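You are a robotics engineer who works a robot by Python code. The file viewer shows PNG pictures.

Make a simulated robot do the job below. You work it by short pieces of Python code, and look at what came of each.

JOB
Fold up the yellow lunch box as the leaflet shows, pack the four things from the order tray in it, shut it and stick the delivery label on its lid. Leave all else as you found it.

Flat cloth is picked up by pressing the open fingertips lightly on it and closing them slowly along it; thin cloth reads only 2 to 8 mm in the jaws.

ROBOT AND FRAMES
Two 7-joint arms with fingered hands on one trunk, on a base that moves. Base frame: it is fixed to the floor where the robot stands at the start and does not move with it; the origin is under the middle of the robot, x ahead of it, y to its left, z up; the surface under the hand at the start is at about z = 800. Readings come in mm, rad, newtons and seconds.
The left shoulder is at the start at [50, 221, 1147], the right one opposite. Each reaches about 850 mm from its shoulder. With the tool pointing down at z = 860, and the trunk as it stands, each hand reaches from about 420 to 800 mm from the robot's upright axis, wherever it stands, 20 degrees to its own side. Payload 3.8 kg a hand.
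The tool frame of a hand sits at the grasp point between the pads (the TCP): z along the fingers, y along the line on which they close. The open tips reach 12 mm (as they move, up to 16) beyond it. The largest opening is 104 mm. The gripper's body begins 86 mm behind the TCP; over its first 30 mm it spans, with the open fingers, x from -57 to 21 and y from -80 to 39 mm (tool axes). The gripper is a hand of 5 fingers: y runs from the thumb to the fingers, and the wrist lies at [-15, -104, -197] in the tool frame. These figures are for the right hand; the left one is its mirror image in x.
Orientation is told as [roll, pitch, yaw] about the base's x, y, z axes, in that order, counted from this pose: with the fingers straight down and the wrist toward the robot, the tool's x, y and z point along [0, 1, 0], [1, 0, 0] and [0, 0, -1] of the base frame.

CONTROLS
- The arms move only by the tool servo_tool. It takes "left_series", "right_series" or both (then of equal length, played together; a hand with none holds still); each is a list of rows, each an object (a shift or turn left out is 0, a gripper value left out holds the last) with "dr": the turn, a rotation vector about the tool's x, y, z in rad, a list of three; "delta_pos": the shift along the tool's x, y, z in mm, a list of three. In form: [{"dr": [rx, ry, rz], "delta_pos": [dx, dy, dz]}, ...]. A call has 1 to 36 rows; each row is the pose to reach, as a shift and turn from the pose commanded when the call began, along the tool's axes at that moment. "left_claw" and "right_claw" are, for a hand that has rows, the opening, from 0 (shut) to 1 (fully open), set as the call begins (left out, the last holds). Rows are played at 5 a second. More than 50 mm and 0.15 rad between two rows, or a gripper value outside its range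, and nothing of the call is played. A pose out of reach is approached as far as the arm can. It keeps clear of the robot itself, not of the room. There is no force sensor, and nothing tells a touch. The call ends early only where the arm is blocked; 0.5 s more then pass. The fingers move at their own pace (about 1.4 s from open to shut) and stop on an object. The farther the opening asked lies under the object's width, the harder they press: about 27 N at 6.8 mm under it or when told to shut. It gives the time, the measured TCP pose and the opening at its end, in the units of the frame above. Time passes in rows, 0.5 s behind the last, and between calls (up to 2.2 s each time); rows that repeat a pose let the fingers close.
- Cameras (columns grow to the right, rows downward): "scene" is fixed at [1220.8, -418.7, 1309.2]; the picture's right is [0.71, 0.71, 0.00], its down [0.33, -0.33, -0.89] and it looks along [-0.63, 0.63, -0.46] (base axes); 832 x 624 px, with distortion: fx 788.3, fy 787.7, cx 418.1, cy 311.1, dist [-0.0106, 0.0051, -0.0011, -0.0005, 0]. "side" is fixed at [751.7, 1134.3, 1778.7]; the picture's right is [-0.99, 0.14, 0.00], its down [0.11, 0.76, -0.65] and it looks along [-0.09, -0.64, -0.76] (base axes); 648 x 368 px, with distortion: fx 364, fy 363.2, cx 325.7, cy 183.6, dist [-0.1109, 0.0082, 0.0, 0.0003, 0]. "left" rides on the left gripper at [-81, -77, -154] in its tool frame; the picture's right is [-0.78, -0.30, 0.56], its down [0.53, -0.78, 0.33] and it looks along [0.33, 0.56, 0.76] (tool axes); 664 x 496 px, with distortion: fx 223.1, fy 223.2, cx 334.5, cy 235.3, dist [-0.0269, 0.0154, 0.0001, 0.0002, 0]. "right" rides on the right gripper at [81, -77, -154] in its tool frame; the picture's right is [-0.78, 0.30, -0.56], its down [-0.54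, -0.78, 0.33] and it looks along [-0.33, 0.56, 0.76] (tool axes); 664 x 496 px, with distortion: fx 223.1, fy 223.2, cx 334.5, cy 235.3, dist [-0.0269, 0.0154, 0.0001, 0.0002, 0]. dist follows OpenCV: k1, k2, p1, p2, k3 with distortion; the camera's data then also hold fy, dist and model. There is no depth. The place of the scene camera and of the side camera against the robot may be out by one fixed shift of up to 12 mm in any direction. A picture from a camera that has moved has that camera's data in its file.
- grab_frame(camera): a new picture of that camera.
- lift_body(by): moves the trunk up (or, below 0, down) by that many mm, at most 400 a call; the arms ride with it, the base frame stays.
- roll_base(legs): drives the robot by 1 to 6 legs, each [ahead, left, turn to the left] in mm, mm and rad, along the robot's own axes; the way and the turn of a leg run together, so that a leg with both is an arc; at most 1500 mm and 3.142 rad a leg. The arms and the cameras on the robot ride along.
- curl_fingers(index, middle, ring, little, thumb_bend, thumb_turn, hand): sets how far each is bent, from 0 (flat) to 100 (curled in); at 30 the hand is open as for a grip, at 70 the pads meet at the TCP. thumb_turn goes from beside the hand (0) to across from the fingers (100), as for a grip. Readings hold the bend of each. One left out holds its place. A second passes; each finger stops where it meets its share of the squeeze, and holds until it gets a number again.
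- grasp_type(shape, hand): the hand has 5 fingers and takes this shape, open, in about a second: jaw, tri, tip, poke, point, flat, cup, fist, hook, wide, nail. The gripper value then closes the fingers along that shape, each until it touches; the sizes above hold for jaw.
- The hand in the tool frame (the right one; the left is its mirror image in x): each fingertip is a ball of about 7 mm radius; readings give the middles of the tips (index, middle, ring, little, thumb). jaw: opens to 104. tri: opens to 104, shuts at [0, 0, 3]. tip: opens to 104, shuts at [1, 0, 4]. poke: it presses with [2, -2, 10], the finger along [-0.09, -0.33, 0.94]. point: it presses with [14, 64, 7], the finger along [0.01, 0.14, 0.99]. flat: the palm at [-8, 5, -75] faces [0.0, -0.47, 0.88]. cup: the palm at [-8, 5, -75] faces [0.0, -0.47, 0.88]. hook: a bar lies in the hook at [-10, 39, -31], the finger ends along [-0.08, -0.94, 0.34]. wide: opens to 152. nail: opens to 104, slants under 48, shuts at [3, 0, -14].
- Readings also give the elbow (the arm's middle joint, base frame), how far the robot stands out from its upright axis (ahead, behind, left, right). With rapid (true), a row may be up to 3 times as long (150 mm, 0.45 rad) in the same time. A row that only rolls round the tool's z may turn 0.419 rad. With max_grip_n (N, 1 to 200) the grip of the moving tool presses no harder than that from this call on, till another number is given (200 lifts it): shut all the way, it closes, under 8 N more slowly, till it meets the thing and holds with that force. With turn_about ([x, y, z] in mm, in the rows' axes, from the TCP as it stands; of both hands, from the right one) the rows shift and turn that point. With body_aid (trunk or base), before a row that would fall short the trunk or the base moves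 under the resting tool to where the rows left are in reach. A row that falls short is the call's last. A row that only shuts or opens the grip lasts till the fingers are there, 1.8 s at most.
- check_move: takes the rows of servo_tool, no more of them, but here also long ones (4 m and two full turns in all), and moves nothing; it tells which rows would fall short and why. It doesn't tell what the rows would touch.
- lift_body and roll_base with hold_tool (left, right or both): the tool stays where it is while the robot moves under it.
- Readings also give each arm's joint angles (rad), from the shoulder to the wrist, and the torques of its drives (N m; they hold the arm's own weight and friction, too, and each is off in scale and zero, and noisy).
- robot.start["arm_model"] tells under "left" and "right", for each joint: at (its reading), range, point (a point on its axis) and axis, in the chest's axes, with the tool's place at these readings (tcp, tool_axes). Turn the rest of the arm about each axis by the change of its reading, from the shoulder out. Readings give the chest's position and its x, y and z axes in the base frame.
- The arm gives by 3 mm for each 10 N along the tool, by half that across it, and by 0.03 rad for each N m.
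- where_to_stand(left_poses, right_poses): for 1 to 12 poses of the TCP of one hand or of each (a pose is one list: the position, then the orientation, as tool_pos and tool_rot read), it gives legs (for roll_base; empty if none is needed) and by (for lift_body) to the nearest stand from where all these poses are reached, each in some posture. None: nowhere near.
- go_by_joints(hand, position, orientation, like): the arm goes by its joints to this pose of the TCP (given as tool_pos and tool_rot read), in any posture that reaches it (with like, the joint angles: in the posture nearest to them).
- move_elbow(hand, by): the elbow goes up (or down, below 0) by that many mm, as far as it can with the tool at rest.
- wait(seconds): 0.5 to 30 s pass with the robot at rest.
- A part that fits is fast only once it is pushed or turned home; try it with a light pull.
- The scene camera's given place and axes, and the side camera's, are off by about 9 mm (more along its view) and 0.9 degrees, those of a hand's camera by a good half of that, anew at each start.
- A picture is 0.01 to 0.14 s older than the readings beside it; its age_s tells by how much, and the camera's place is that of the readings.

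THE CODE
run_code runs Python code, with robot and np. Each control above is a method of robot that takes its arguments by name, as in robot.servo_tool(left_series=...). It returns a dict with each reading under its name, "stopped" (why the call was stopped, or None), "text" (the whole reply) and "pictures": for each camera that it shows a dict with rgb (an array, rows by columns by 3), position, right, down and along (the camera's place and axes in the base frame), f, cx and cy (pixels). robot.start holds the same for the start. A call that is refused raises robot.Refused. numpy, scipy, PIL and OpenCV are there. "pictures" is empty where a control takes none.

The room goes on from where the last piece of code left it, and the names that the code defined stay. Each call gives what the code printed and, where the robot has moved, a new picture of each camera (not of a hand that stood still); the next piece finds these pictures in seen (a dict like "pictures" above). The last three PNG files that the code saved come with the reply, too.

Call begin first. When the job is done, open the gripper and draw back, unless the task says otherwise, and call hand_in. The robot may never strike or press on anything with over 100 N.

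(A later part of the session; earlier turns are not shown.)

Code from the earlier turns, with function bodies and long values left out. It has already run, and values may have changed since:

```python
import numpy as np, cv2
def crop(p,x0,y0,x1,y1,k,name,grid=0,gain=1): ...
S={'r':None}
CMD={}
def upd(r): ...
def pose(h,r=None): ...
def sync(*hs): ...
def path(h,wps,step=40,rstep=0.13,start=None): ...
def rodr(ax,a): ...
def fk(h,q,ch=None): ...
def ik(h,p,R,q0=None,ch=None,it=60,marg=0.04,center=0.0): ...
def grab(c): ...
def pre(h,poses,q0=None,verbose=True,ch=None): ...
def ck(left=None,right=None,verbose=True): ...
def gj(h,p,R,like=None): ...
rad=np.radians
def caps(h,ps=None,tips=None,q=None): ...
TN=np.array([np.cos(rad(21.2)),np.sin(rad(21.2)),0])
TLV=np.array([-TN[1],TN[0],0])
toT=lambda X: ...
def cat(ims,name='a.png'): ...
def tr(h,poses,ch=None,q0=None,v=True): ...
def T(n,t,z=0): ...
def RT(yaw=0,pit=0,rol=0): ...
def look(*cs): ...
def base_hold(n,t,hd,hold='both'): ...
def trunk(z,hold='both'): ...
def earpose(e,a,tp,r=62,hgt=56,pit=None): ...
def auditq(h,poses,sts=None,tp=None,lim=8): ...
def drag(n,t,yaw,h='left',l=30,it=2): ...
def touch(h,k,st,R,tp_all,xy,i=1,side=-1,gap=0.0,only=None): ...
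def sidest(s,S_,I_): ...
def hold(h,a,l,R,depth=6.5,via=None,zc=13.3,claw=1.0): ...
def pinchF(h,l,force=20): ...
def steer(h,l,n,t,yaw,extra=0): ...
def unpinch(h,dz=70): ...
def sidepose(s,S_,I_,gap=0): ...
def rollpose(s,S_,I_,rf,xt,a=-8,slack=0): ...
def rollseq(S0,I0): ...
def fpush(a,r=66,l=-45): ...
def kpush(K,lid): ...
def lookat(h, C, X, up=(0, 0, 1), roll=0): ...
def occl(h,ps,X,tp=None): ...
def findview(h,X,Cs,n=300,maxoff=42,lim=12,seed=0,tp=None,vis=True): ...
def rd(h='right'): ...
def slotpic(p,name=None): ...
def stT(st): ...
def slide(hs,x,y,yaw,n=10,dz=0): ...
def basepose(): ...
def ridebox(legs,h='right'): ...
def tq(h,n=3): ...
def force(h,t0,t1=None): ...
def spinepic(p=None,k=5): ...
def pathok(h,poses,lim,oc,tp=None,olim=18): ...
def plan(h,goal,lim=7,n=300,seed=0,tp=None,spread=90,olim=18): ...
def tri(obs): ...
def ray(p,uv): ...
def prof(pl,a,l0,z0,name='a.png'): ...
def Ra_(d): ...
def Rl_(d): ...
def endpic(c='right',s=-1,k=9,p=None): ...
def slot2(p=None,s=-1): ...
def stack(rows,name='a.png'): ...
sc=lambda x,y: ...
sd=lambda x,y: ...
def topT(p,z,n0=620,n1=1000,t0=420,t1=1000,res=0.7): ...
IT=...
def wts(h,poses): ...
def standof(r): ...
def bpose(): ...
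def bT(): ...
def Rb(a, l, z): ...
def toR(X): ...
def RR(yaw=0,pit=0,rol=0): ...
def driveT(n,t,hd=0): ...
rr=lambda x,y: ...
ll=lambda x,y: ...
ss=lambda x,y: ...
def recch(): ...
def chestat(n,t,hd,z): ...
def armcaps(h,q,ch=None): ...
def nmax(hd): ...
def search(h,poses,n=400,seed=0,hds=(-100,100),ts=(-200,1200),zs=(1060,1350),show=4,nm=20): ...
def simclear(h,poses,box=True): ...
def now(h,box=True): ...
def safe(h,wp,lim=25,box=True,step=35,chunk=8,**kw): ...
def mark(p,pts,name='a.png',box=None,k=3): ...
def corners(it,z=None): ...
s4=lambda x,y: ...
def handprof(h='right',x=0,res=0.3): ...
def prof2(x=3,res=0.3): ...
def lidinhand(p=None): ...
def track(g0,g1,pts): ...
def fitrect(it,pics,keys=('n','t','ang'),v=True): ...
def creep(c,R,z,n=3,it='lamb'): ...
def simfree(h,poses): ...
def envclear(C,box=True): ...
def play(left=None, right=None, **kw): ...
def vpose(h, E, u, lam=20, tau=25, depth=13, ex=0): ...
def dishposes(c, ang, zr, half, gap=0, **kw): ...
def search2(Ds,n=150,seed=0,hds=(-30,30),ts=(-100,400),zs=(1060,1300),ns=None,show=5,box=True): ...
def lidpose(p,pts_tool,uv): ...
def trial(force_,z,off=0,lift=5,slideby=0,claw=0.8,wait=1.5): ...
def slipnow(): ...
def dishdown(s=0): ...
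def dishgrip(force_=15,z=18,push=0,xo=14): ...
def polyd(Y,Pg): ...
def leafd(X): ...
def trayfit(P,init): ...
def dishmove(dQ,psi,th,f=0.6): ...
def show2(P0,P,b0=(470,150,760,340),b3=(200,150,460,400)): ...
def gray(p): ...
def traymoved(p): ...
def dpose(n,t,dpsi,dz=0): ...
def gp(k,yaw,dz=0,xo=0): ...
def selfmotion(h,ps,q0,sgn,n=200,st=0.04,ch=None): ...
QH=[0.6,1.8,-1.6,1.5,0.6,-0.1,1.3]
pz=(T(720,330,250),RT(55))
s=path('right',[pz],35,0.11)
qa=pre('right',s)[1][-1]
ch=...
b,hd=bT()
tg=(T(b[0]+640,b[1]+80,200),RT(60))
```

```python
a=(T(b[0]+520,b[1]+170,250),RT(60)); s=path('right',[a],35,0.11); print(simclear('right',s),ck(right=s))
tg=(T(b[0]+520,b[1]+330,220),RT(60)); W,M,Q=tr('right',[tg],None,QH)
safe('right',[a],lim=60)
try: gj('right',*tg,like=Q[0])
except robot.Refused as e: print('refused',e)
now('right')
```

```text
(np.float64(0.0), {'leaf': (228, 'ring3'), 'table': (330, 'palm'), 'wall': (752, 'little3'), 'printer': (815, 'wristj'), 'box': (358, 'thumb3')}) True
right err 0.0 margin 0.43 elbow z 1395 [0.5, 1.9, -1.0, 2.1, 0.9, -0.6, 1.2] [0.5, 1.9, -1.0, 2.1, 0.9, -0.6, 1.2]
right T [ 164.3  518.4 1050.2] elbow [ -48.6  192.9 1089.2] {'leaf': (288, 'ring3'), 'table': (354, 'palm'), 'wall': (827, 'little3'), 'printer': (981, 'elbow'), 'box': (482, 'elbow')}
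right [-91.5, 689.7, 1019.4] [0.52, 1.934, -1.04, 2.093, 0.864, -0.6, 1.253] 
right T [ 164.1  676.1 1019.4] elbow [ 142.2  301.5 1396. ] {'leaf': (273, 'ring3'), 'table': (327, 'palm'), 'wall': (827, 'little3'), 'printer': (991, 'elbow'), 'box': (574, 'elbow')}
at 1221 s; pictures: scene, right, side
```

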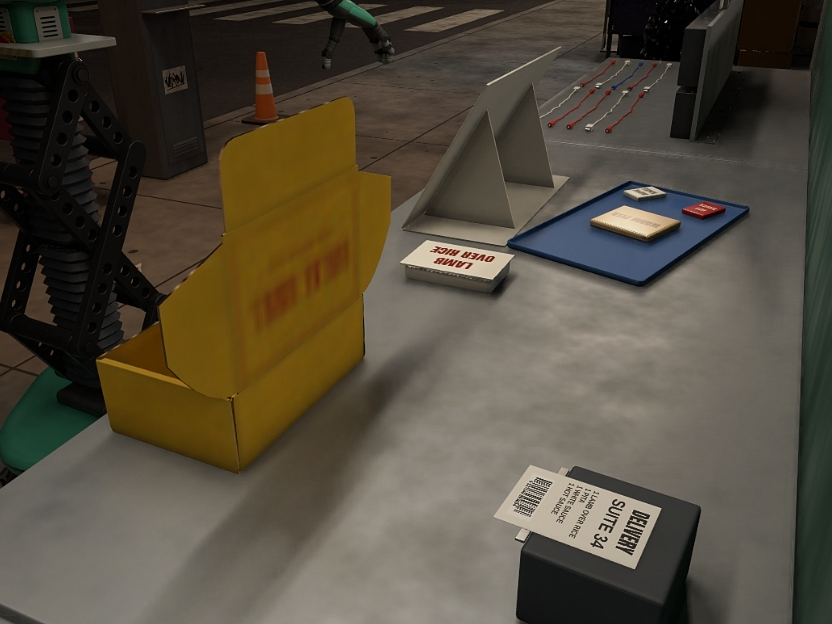

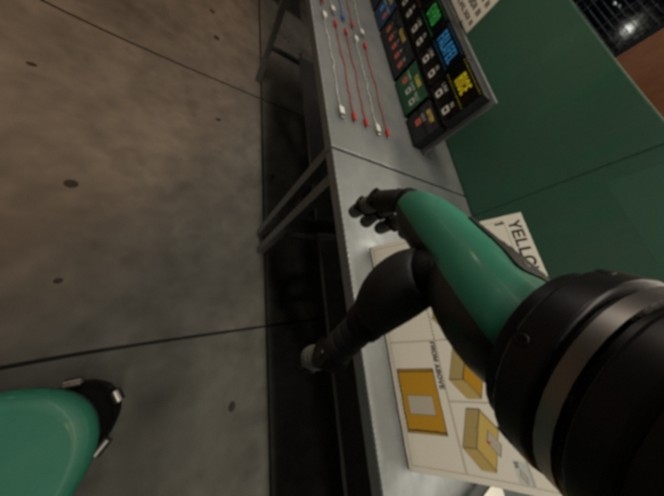

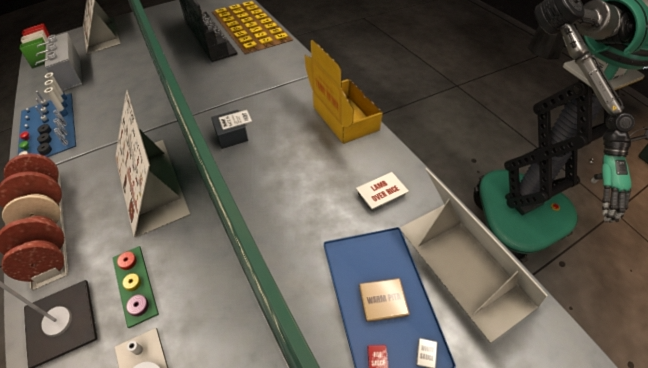

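```python
def simbase(h,stands,step=30):
    # clearance of arm h riding along as the base goes through the stands [(n,t)], heading kept
    b,hd=bT(); C=armcaps(h,S['r'][h+'_joint angles'])+caps(h); out={}; a=np.array(b)
    for s_ in stands:
        s_=np.array(s_,float); N=max(1,int(np.linalg.norm(s_-a)/step))
        for f in np.arange(1,N+1)/N:
            d=a+(s_-a)*f-b; d3=TN*d[0]+TLV*d[1]
            for k,v in envclear([(c[0]+d3,c[1]+d3,c[2],c[3]) for c in C]).items():
                if k not in out or v[0]<out[k][0]: out[k]=v
        a=s_
    return out
safe('right',[(T(b[0]+640,b[1]+190,170),RT(65))],lim=60); print(S['r']['right_joint angles'])
print(simbase('right',[(-356,20),(150,20),(150,360)]),simbase('left',[(-356,20),(150,20),(150,360)]))
```

```text
right T [286.  537.8 969.4] elbow [ 130.9  275.6 1422.3] {'leaf': (146, 'little3'), 'table': (240, 'palm'), 'wall': (709, 'little3'), 'printer': (918, 'wristj'), 'box': (500, 'wristj')}
[0.508, 2.086, -1.489, 1.82, 0.728, 0.058, 1.196]
{'leaf': (71, 'index3'), 'table': (231, 'palm'), 'wall': (203, 'little3'), 'printer': (426, 'wristj'), 'box': (124, 'wristj')} {'leaf': (533, 'shoulder'), 'table': (543, 'shoulder'), 'wall': (980, 'shoulder'), 'printer': (937, 'shoulder'), 'box': (506, 'shoulder')}
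at 1224 s; pictures: scene, right, side
```

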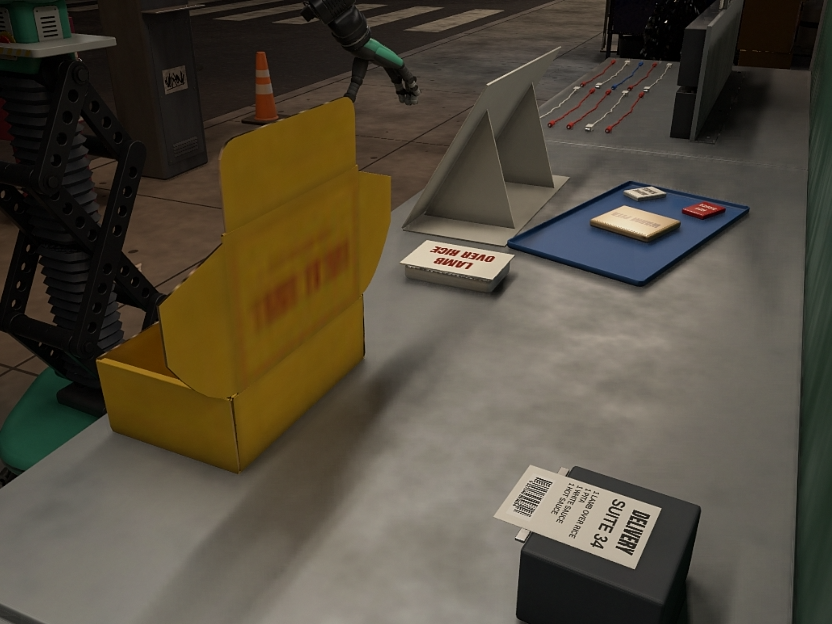

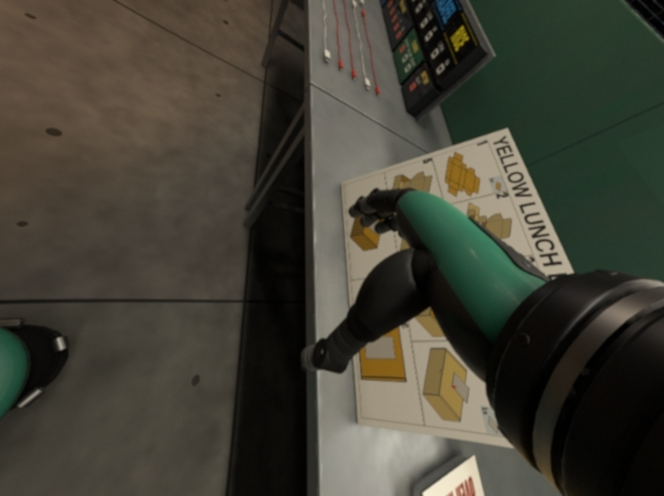

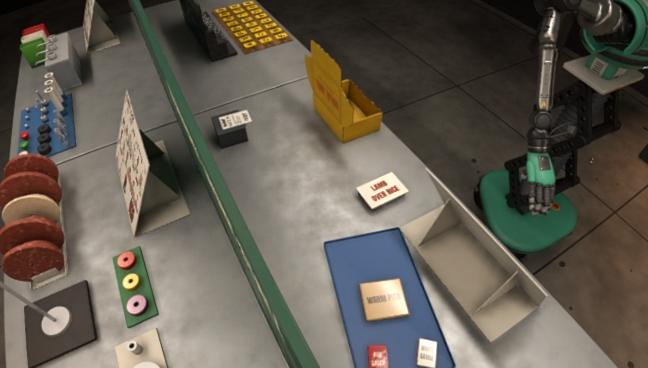

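```python
driveT(-356,5,86); sync(); print(simbase('right',[(145,5)]))
driveT(145,5,86); sync(); now('right'); print(simbase('right',[(145,340)]))
c=simbase('right',[(145,340)])
if min(v[0] for v in c.values())>45:
    driveT(145,340,86); sync(); now('right')
```

```text
base [-337.2, -121.2, 1.868]
(array([-358.2,    8.9]), np.float64(85.82851613043778)) None
{'leaf': (88, 'index3'), 'table': (232, 'palm'), 'wall': (206, 'little3'), 'printer': (411, 'wristj'), 'box': (114, 'wristj')}
base [144.8, 58.2, 1.871]
(array([156. ,   1.9]), np.float64(86.00040346897703)) None
right T [794.3 189.3 969.7] elbow [ 639.9  -71.7 1426.1] {'leaf': (215, 'cam'), 'table': (232, 'palm'), 'wall': (200, 'little3'), 'printer': (410, 'wristj'), 'box': (191, 'fore')}
{'leaf': (91, 'cam'), 'table': (232, 'palm'), 'wall': (201, 'little3'), 'printer': (434, 'wristj'), 'box': (206, 'shoulder2')}
base [7.8, 370.7, 1.872]
(array([141.3, 342.8]), np.float64(86.05769924849011)) None
right T [786.3 524.5 970.6] elbow [ 626.6  262.8 1423.6] {'leaf': (94, 'cam'), 'table': (233, 'palm'), 'wall': (208, 'little3'), 'printer': (695, 'wristj'), 'box': (398, 'elbow')}
at 1233 s; pictures: scene, right, left, side
```

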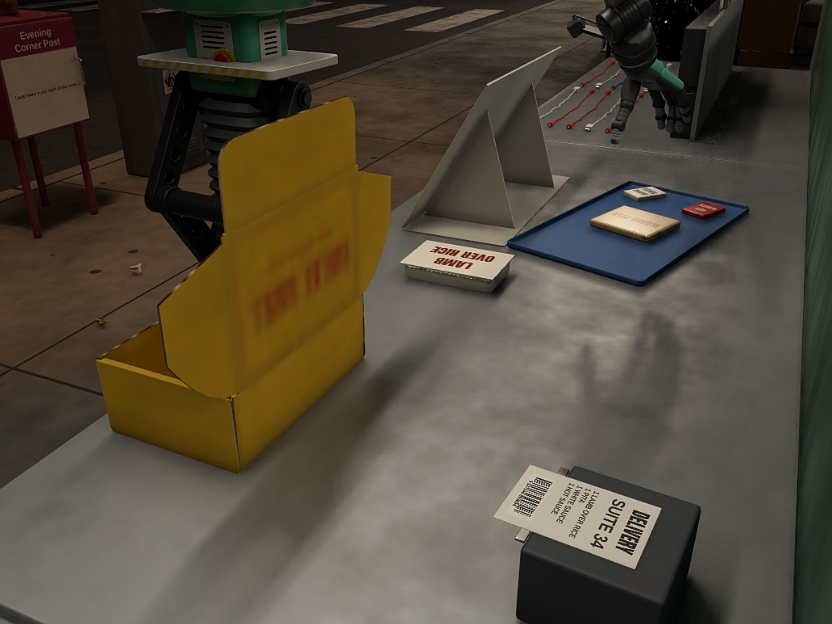

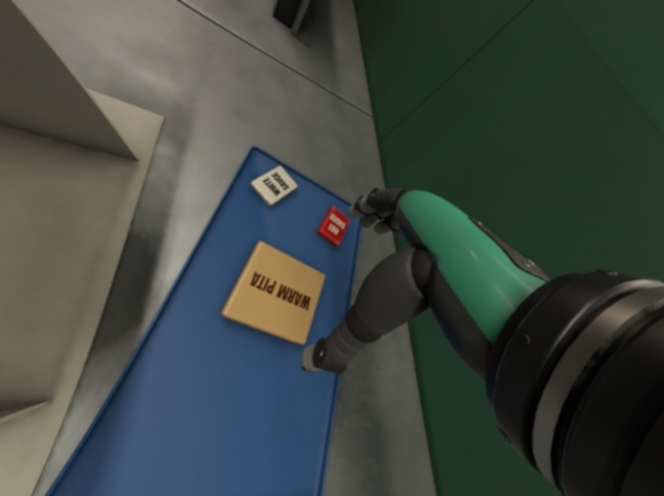

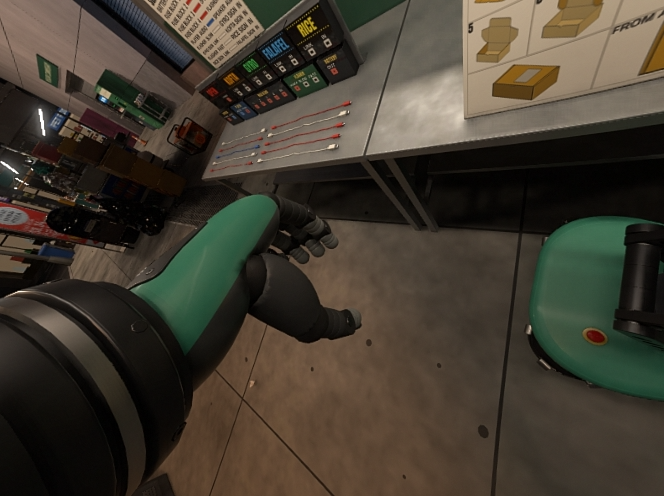

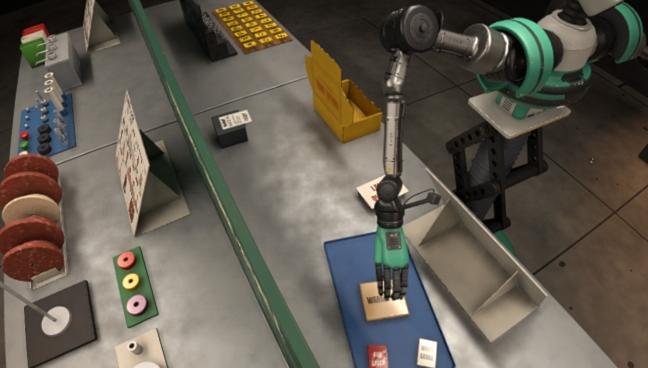

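```python
P=look()
for k in ('pita','white','red'): fitrect(IT[k],[P[0],P[3]],keys=('n','t','ang') if k=='pita' else ('n','t','ang','L','W','top'))
g=gp('pita',IT['pita']['ang']+90,30,4)
play(right=[CMD['right']]*2,rc=0.86,quiet=True)
safe('right',[g],lim=40); print(S['r']['right_joint angles'])
p=grab('right'); fitrect(IT['pita'],[p]); print(np.array(S['r']['right_fingertips']))
g=gp('pita',IT['pita']['ang']+90,4,4)
play(right=path('right',[g],5),quiet=True); print(pose('right')[0]-CMD['right'][0])
P=look(); cat([crop(P[0],560,130,760,270,4.5,None,gain=1.1),crop(P[3],220,150,440,400,3,None,gain=1.2)])
```

```text
{'c': (792.8, 527.9), 'ang': -21.7, 'L': 117.4, 'W': 106.9, 'top': 815.4} score 50.7
{'c': (779.8, 705.0), 'ang': 46.5, 'L': 69.8, 'W': 47.3, 'top': 812.0} score 51.6
{'c': (894.2, 650.5), 'ang': 61.1, 'L': 71.0, 'W': 46.9, 'top': 812.5} score 39.3
right T [789.5 529.1 841.3] elbow [ 652.   272.9 1307.1] {'leaf': (88, 'cam'), 'table': (103, 'palm'), 'wall': (208, 'little3'), 'printer': (655, 'elbow'), 'box': (337, 'elbow')}
[1.391, 1.782, -2.363, 1.492, 0.761, 0.072, 0.911]
{'c': (792.6, 528.7), 'ang': -21.5, 'L': 117.4, 'W': 106.9, 'top': 815.4} score 13.7
[[  6.5  72.2  -5.3]
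 [-11.4  72.5  -4.1]
 [-28.1  72.3  -8.6]
 [-42.1  65.3 -25.2]
 [  0.4 -72.5  -6.1]]
[-0.1 -0.3 -2. ]
at 1238 s; pictures: scene, right, side, a.png
```

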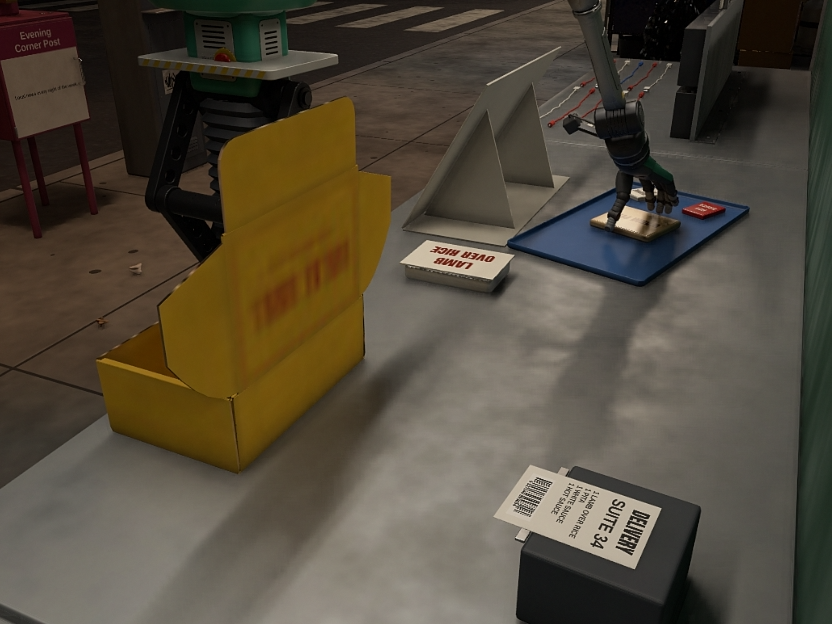

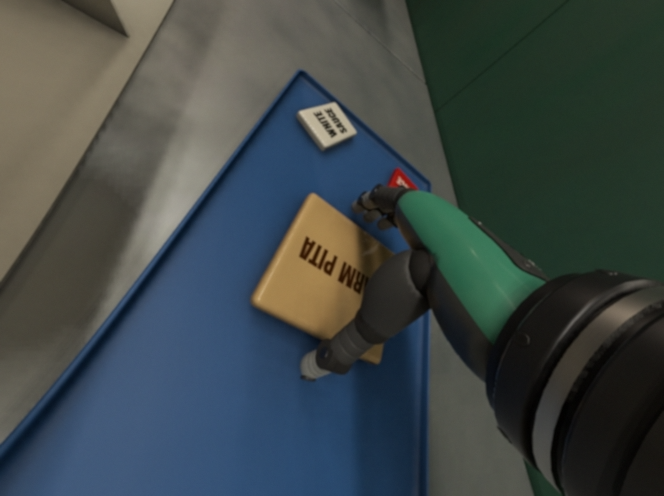

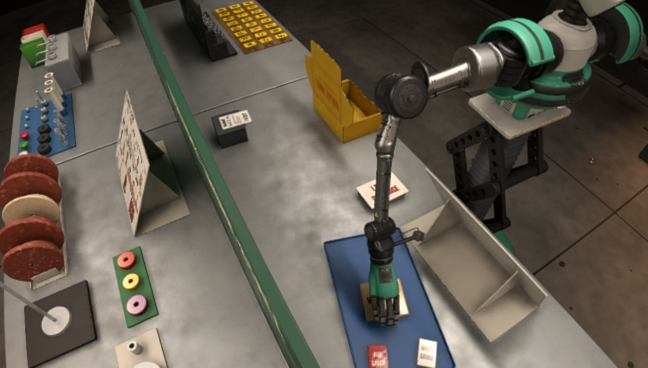

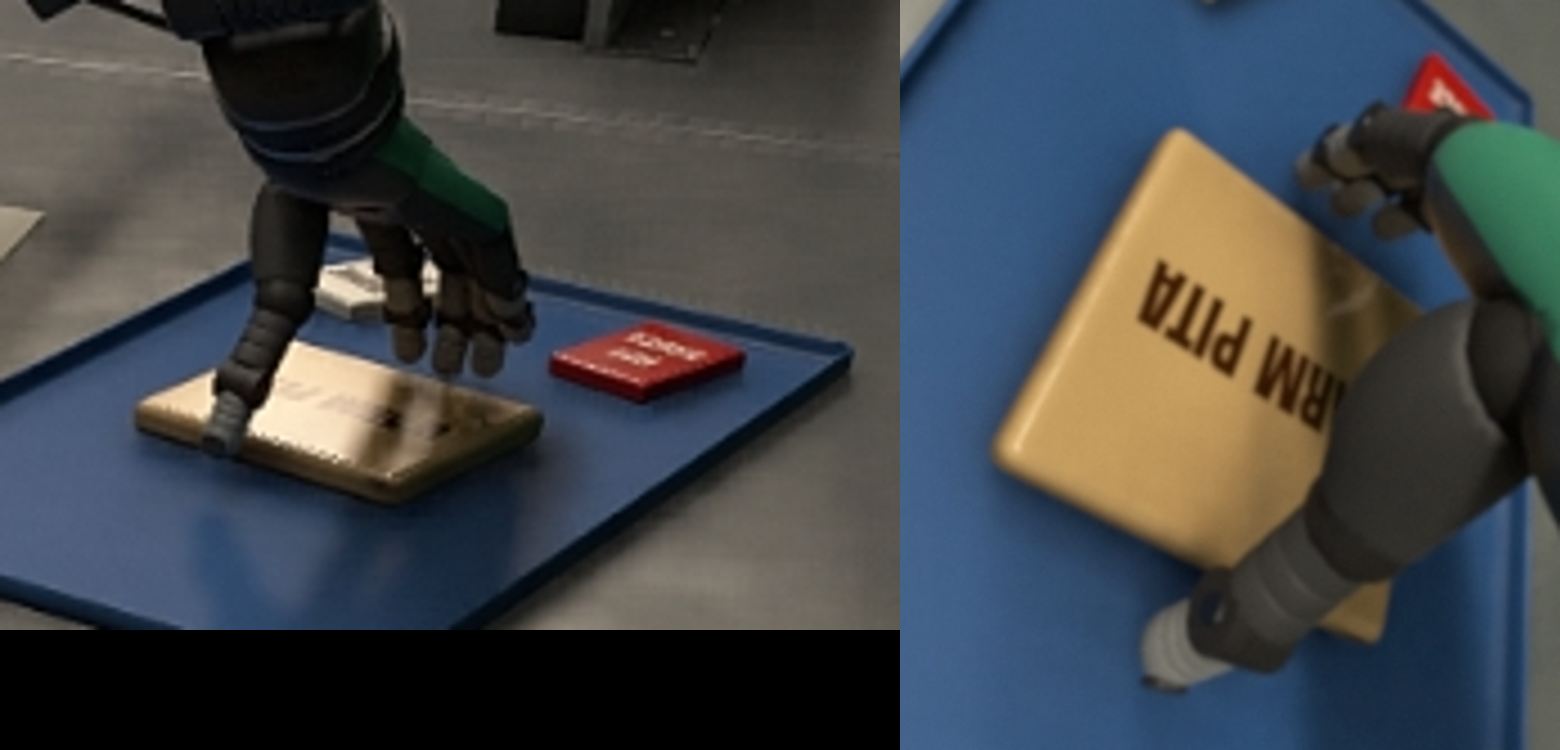

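```python
play(right=[CMD['right']]*3,rc=0.77,quiet=True); print(np.array(S['r']['right_fingertips']))
pc,Rc=CMD['right']
for dz in (2,4,5.5,7,8.5):
    play(right=[(pc-[0,0,dz],Rc)]*2,quiet=True); e=pose('right')[0]-CMD['right'][0]; print(dz,pose('right')[0][2],e,np.array(S['r']['right_fingertips'])[:,2])
    if e[2]>0.3: break
P=look(); cat([crop(P[0],560,130,760,270,4.5,None,gain=1.1),crop(P[3],220,150,440,400,3,None,gain=1.2)])
```

```text
[[  6.7  63.6  -0.2]
 [-11.4  65.9   0.9]
 [-27.4  65.5  -3.3]
 [-42.5  61.7 -22.2]
 [  0.  -65.4  -2.5]]
2 814.2 [-0.6 -0.2 -0.8] [ -0.7   0.9  -3.  -24.3  -2.6]
4 811.7 [-0.3  0.1 -1.3] [ -0.7   0.9  -3.  -24.3  -2.6]
5.5 811.3 [-0.1  0.2 -0.2] [ -0.7  -0.3  -3.  -24.3  -2.6]
7 811.1 [-0.3 -0.9  1.1] [ -0.7  -1.2  -3.  -24.3  -2.6]
at 1241 s; pictures: scene, right, side, a.png
```

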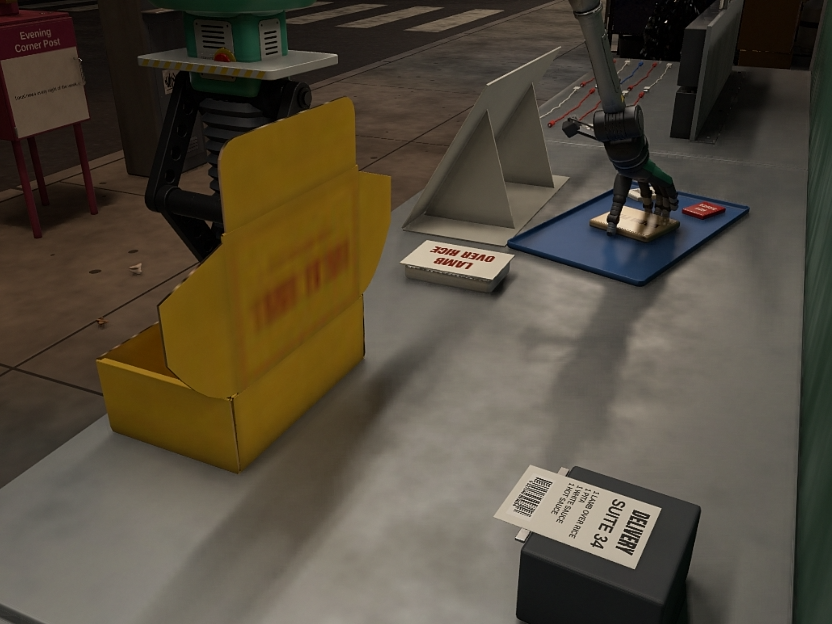

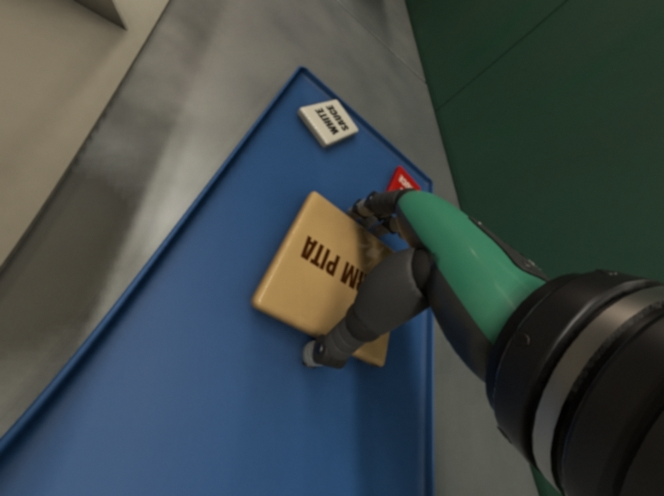

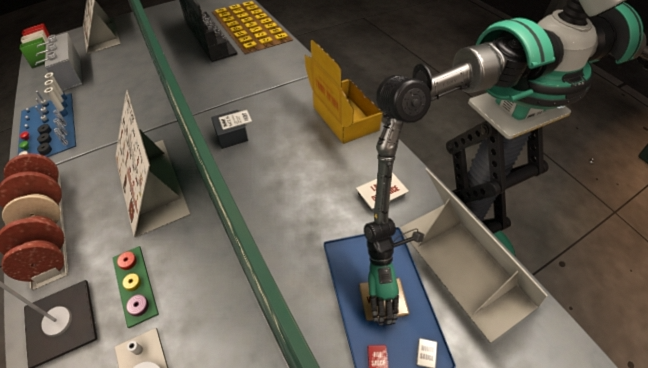

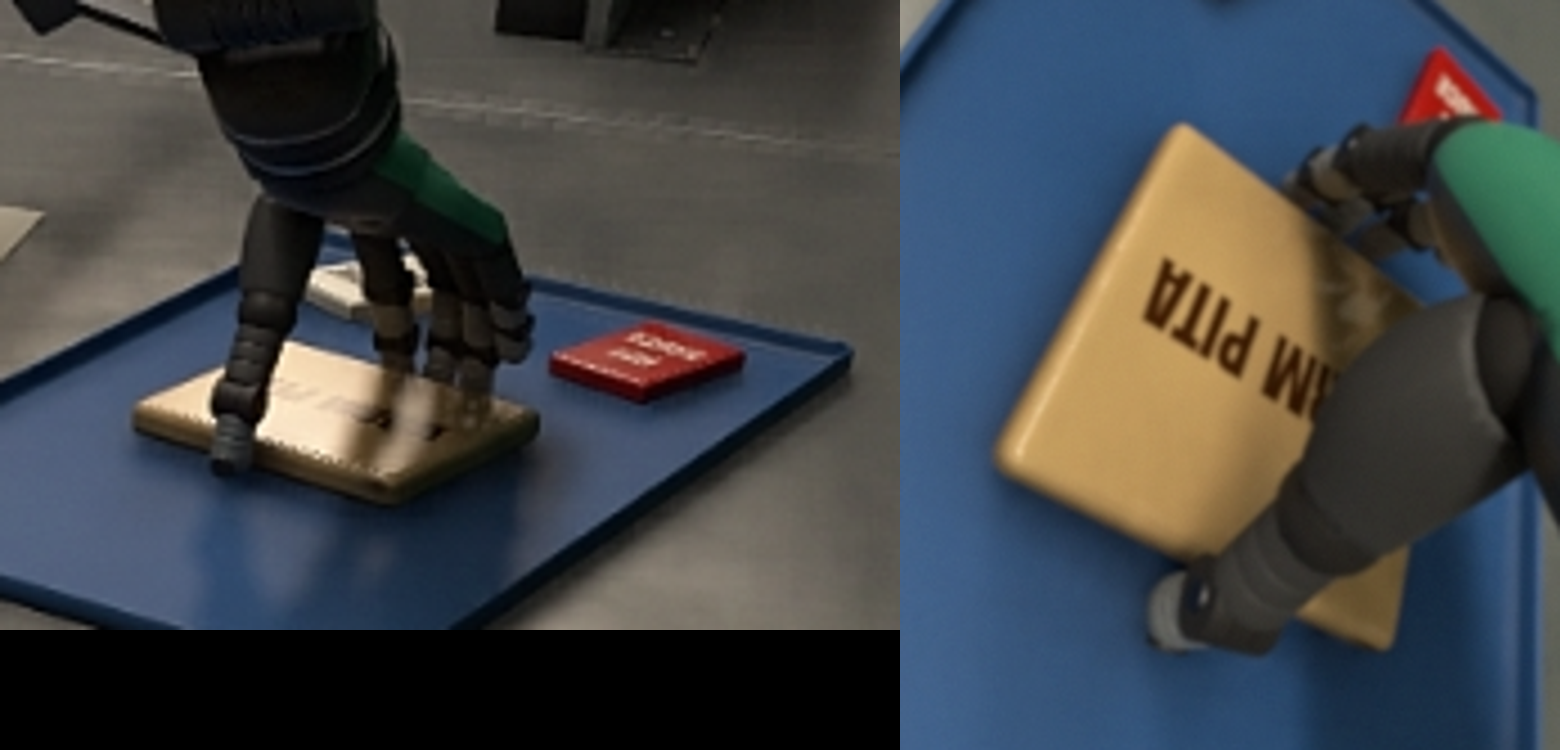

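```python
Rg=Rc@rodr(np.array([1.,0,0]),rad(-1.5)); pg=pc.copy(); pg[2]=812
play(right=[(pg,Rg)]*2,quiet=True)
play(right=[(pg,Rg)]*6,rc=0.0,max_grip_n=12,quiet=True,tol=15); print(pose('right')[0],np.array(S['r']['right_fingertips']))
P0=look()
play(right=path('right',[(pg+[0,0,12],Rg)],3),quiet=True,tol=15); print(pose('right')[0],np.array(S['r']['right_fingertips']))
P=look(); show2(P0,P,(540,130,780,280),(220,150,440,400))
```

```text
[543.7 778.2 812.3] [[  5.9  62.    1.3]
 [-10.9  61.2   3.8]
 [-28.2  60.8  -0.5]
 [-41.6  52.  -15.4]
 [  0.8 -60.1   1.3]]
[542.7 780.5 821.9] [[  5.4  61.1   1. ]
 [-11.1  59.9   3.9]
 [-28.   60.4   0.1]
 [-42.8  51.9 -17.1]
 [  0.7 -61.2   0.9]]
at 1245 s; pictures: scene, right, side, a.png, b.png
```

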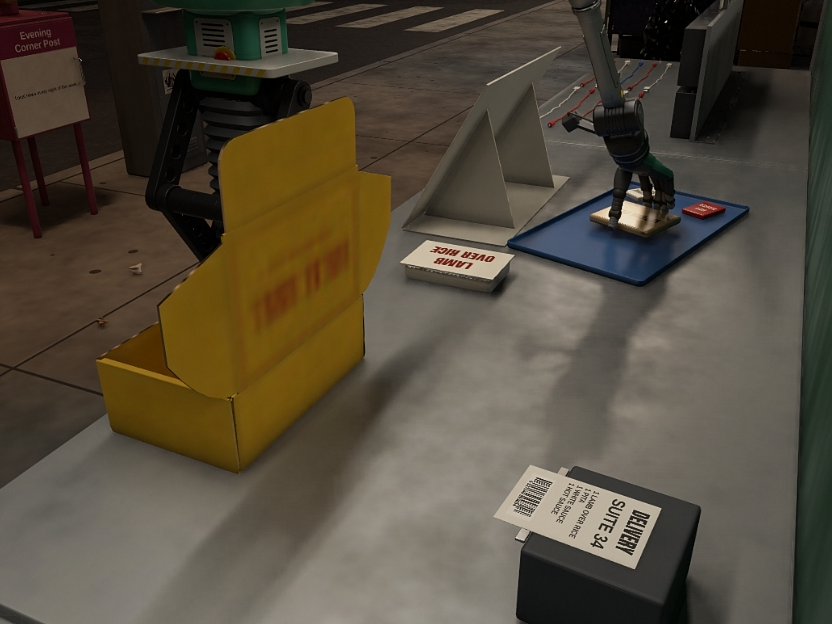

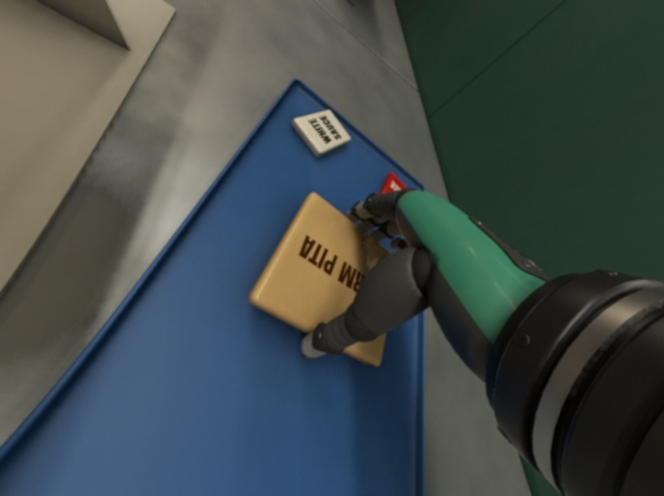

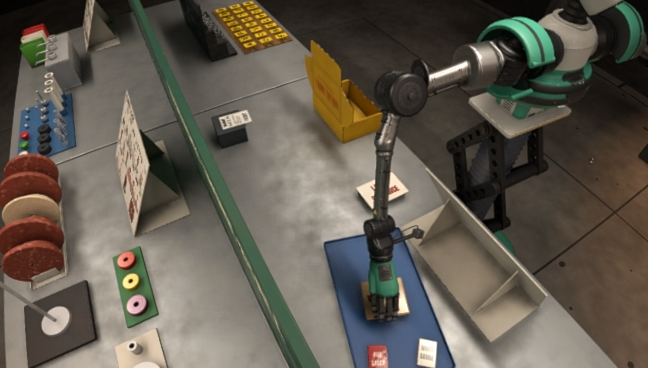

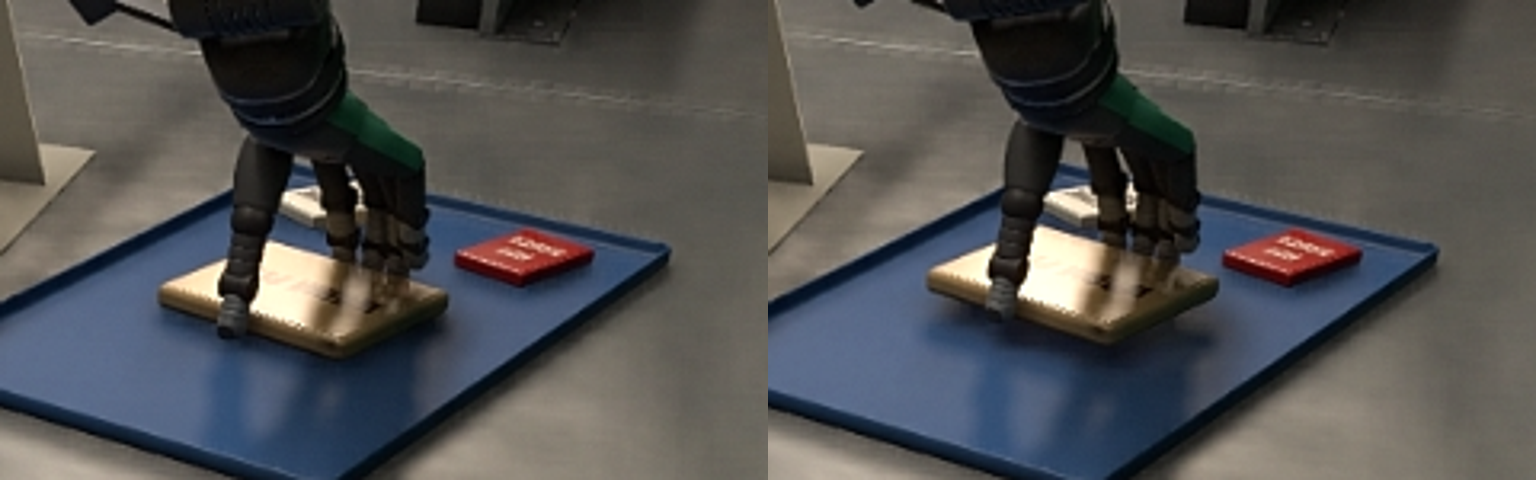

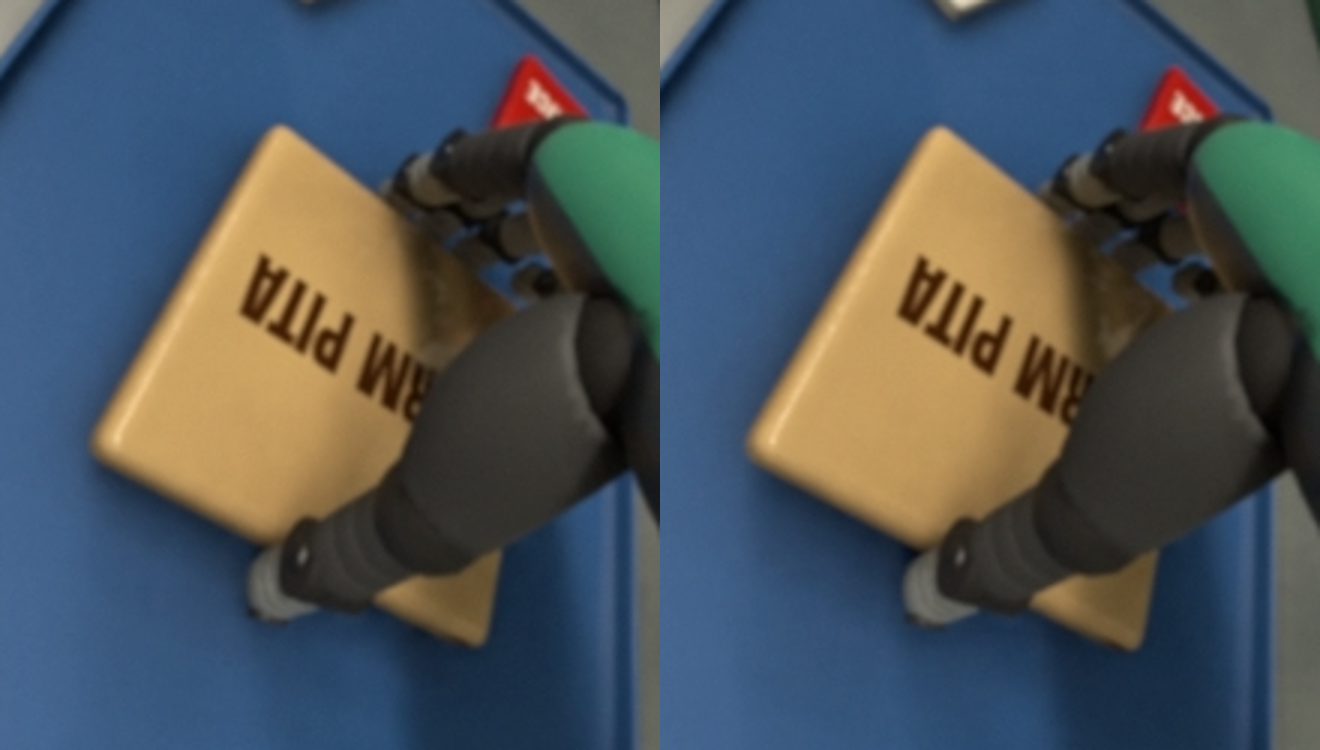

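```python
def inhand(p,box=(240,180,350,330)):
    return cv2.cvtColor(p['rgb'],cv2.COLOR_RGB2GRAY)
def shiftin(g0,g1,c=(322,256),r=18):
    t=g0[c[1]-r:c[1]+r,c[0]-r:c[0]+r]; big=cv2.resize(g1[c[1]-r-12:c[1]+r+12,c[0]-r-12:c[0]+r+12],None,fx=4,fy=4,interpolation=cv2.INTER_CUBIC); t=cv2.resize(t,None,fx=4,fy=4,interpolation=cv2.INTER_CUBIC)
    m=cv2.matchTemplate(big,t,cv2.TM_CCOEFF_NORMED); j,i=np.unravel_index(m.argmax(),m.shape); return (i/4-12,j/4-12,round(float(m.max()),2))
gA=inhand(P[3]); print(shiftin(inhand(P0[3]),gA))
upd(robot.wait(seconds=3)); print(shiftin(gA,inhand(grab('right'))))
play(right=path('right',[(pg+[0,0,22],Rg)],3),quiet=True,tol=15); print(shiftin(gA,inhand(grab('right'))))
print(S['r']['right_joint angles'],simbase('right',[(141,-40)]))
ch=chestat(141,-30,86,1318)
for yaw in (60,30,0):
    W,M,Q=tr('right',[(T(790,150,35),RT(68)),(T(770,140,35),RT((68+yaw)/2)),(T(750,130,35),RT(yaw)),(T(750,130,8),RT(yaw))],ch,S['r']['right_joint angles']); print(envclear(armcaps('right',Q[-1],ch)+caps('right',(T(750,130,8),RT(yaw)))))
```

```text
(np.float64(-0.75), np.float64(0.75), 1.0)
(np.float64(0.0), np.float64(0.75), 1.0)
(np.float64(-0.25), np.float64(0.25), 1.0)
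[1.417, 1.714, -2.475, 1.442, 1.285, 0.166, 0.447] {'leaf': (89, 'cam'), 'table': (95, 'palm'), 'wall': (214, 'little3'), 'printer': (298, 'wristj'), 'box': (108, 'fore')}
right err 0.0 margin 0.52 elbow z 1317 [0.9, 1.7, -2.0, 1.5, 1.3, 0.2, 0.5] [0.3, 1.7, -1.6, 1.6, 2.2, 0.4, -0.2]
{'leaf': (224, 'index2'), 'table': (70, 'palm'), 'wall': (248, 'little3'), 'printer': (301, 'wristj'), 'box': (79, 'wristj')}
right err 15.7 margin 0.04 elbow z 1317 [0.9, 1.7, -2.0, 1.5, 1.3, 0.2, 0.5] [-1.1, 2.0, -0.4, 1.7, 2.8, 0.6, 0.1]
{'leaf': (187, 'cam'), 'table': (70, 'palm'), 'wall': (243, 'little3'), 'printer': (338, 'wristj'), 'box': (53, 'wristj')}
right err 108.1 margin 0.04 elbow z 1317 [0.9, 1.7, -2.0, 1.5, 1.3, 0.2, 0.5] [-1.1, 2.2, -0.6, 1.8, 2.8, 0.4, 0.8]
{'leaf': (156, 'cam'), 'table': (70, 'palm'), 'wall': (245, 'middle2'), 'printer': (353, 'wristj'), 'box': (85, 'wristj')}
at 1249 s; pictures: scene, right, side
```

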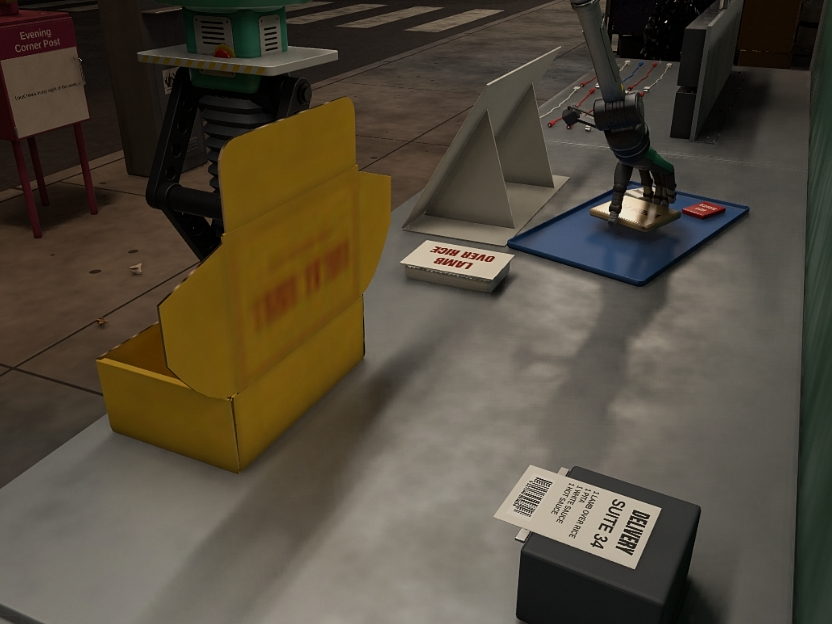

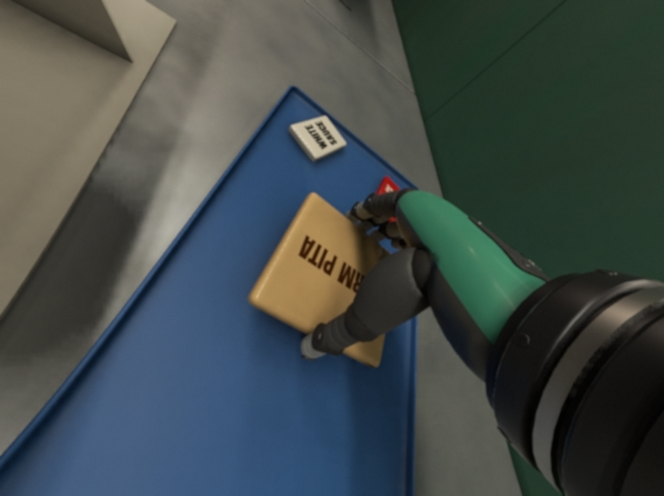

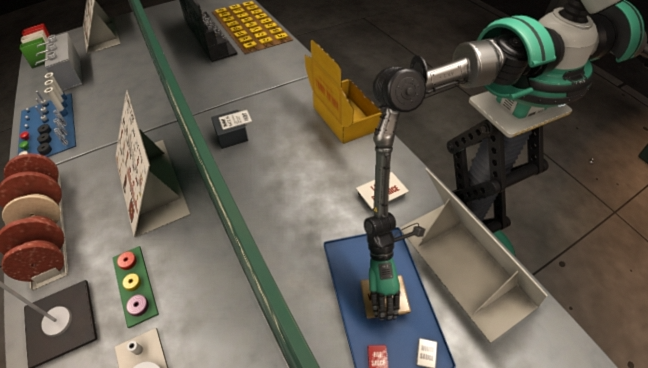

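```python
driveT(135,180,86); sync(); print(shiftin(gA,inhand(grab('right')))); now('right')
driveT(125,-10,86); sync(); print(shiftin(gA,inhand(grab('right')))); now('right')
```

```text
base [62.2, 207.6, 1.868]
(array([133.1, 171.1]), np.float64(85.82851613043778)) None
(np.float64(-1.0), np.float64(1.25), 0.99)
right T [782.2 365.4 832.2] elbow [ 646.2  122.7 1305.1] {'leaf': (93, 'cam'), 'table': (95, 'palm'), 'wall': (220, 'little3'), 'printer': (496, 'wristj'), 'box': (223, 'elbow')}
base [122.8, 37.6, 1.867]
(array([128.1,  -9.4]), np.float64(85.7712203509247)) None
(np.float64(-1.0), np.float64(1.25), 0.99)
right T [773.8 182.5 831. ] elbow [ 637.8  -61.1 1308.6] {'leaf': (203, 'index3'), 'table': (94, 'palm'), 'wall': (229, 'little3'), 'printer': (331, 'wristj'), 'box': (113, 'fore')}
at 1253 s; pictures: scene, right, left, side
```

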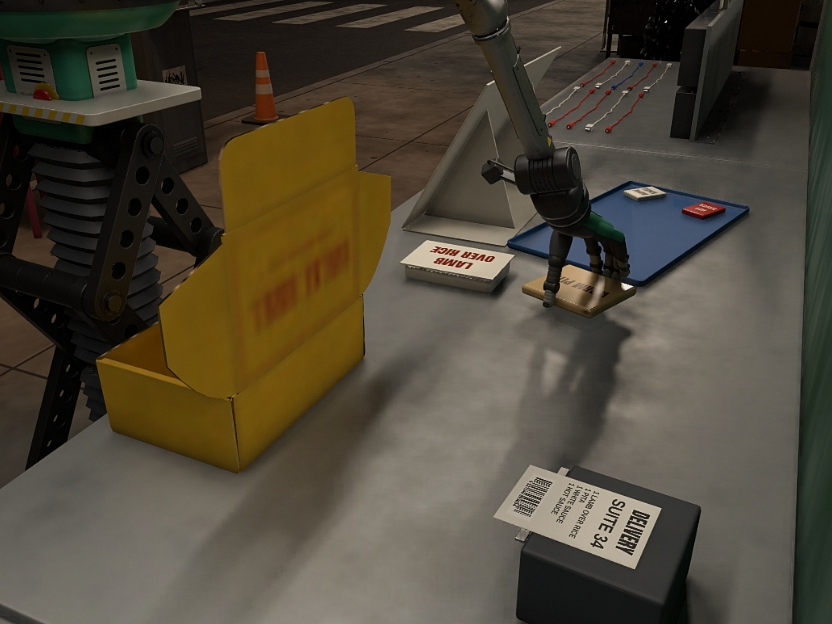

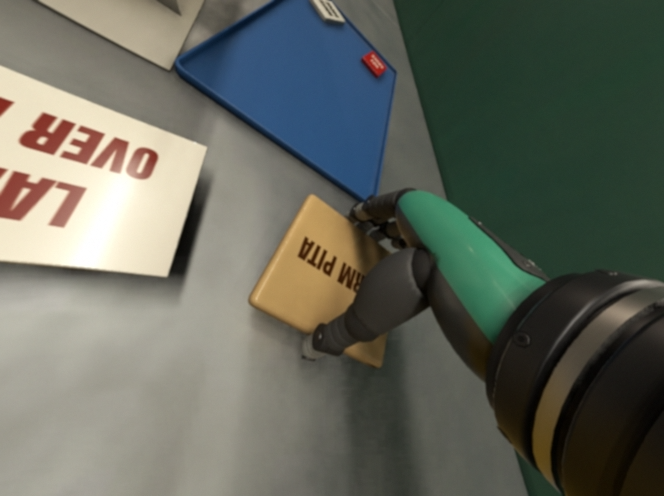

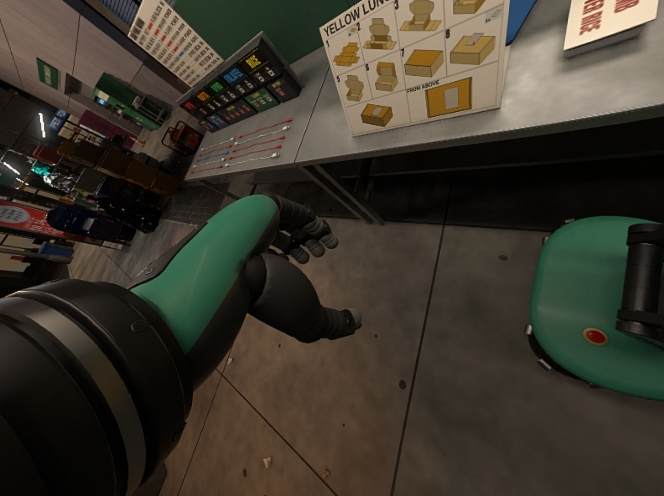

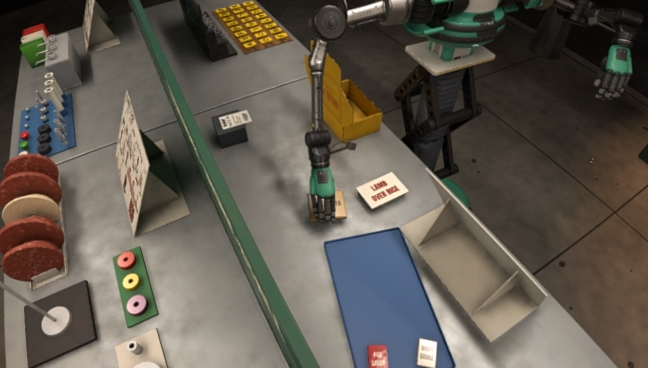

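```python
pc,Rc=CMD['right']; pd=pc+TN*-5+TLV*-25
s=path('right',[(pd,Rc,10),(np.r_[pd[:2],809.5],Rc,3)]); print(simclear('right',s)); 
if ck(right=s):
    play(right=s,quiet=True,tol=15); print(pose('right')[0]-CMD['right'][0],pose('right')[0],shiftin(gA,inhand(grab('right'))))
    play(right=[CMD['right']]*3,rc=0.85,max_grip_n=200,quiet=True,tol=15)
    s=path('right',[(np.r_[pd[:2],835],Rc,8),(np.r_[pd[:2],885]+TLV*20,Rc,20)]); 
    if ck(right=s): play(right=s,quiet=True)
    P=look(); IT['pita'].update(c=tuple(toT(pd)[:2]),top=812); fitrect(IT['pita'],[P[0],P[3]]); now('right'); print(S['r']['right_joint angles'])
```

```text
(np.float64(0.0), {'leaf': (206, 'index3'), 'table': (72, 'palm'), 'wall': (230, 'little3'), 'printer': (304, 'wristj'), 'box': (110, 'cam')})
[-0.3 -0.3  1.4] [659.5 424.6 810.9] (np.float64(-0.75), np.float64(1.25), 1.0)
{'c': (772.9, 155.0), 'ang': -23.0, 'L': 117.4, 'W': 106.9, 'top': 812.0} score 33.3
right T [767.8 178.2 884.6] elbow [ 635.3  -81.7 1350.6] {'leaf': (214, 'index3'), 'table': (147, 'palm'), 'wall': (229, 'little3'), 'printer': (352, 'wristj'), 'box': (128, 'fore')}
[0.962, 1.843, -1.972, 1.609, 1.222, 0.108, 0.506]
at 1260 s; pictures: scene, right, side
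```

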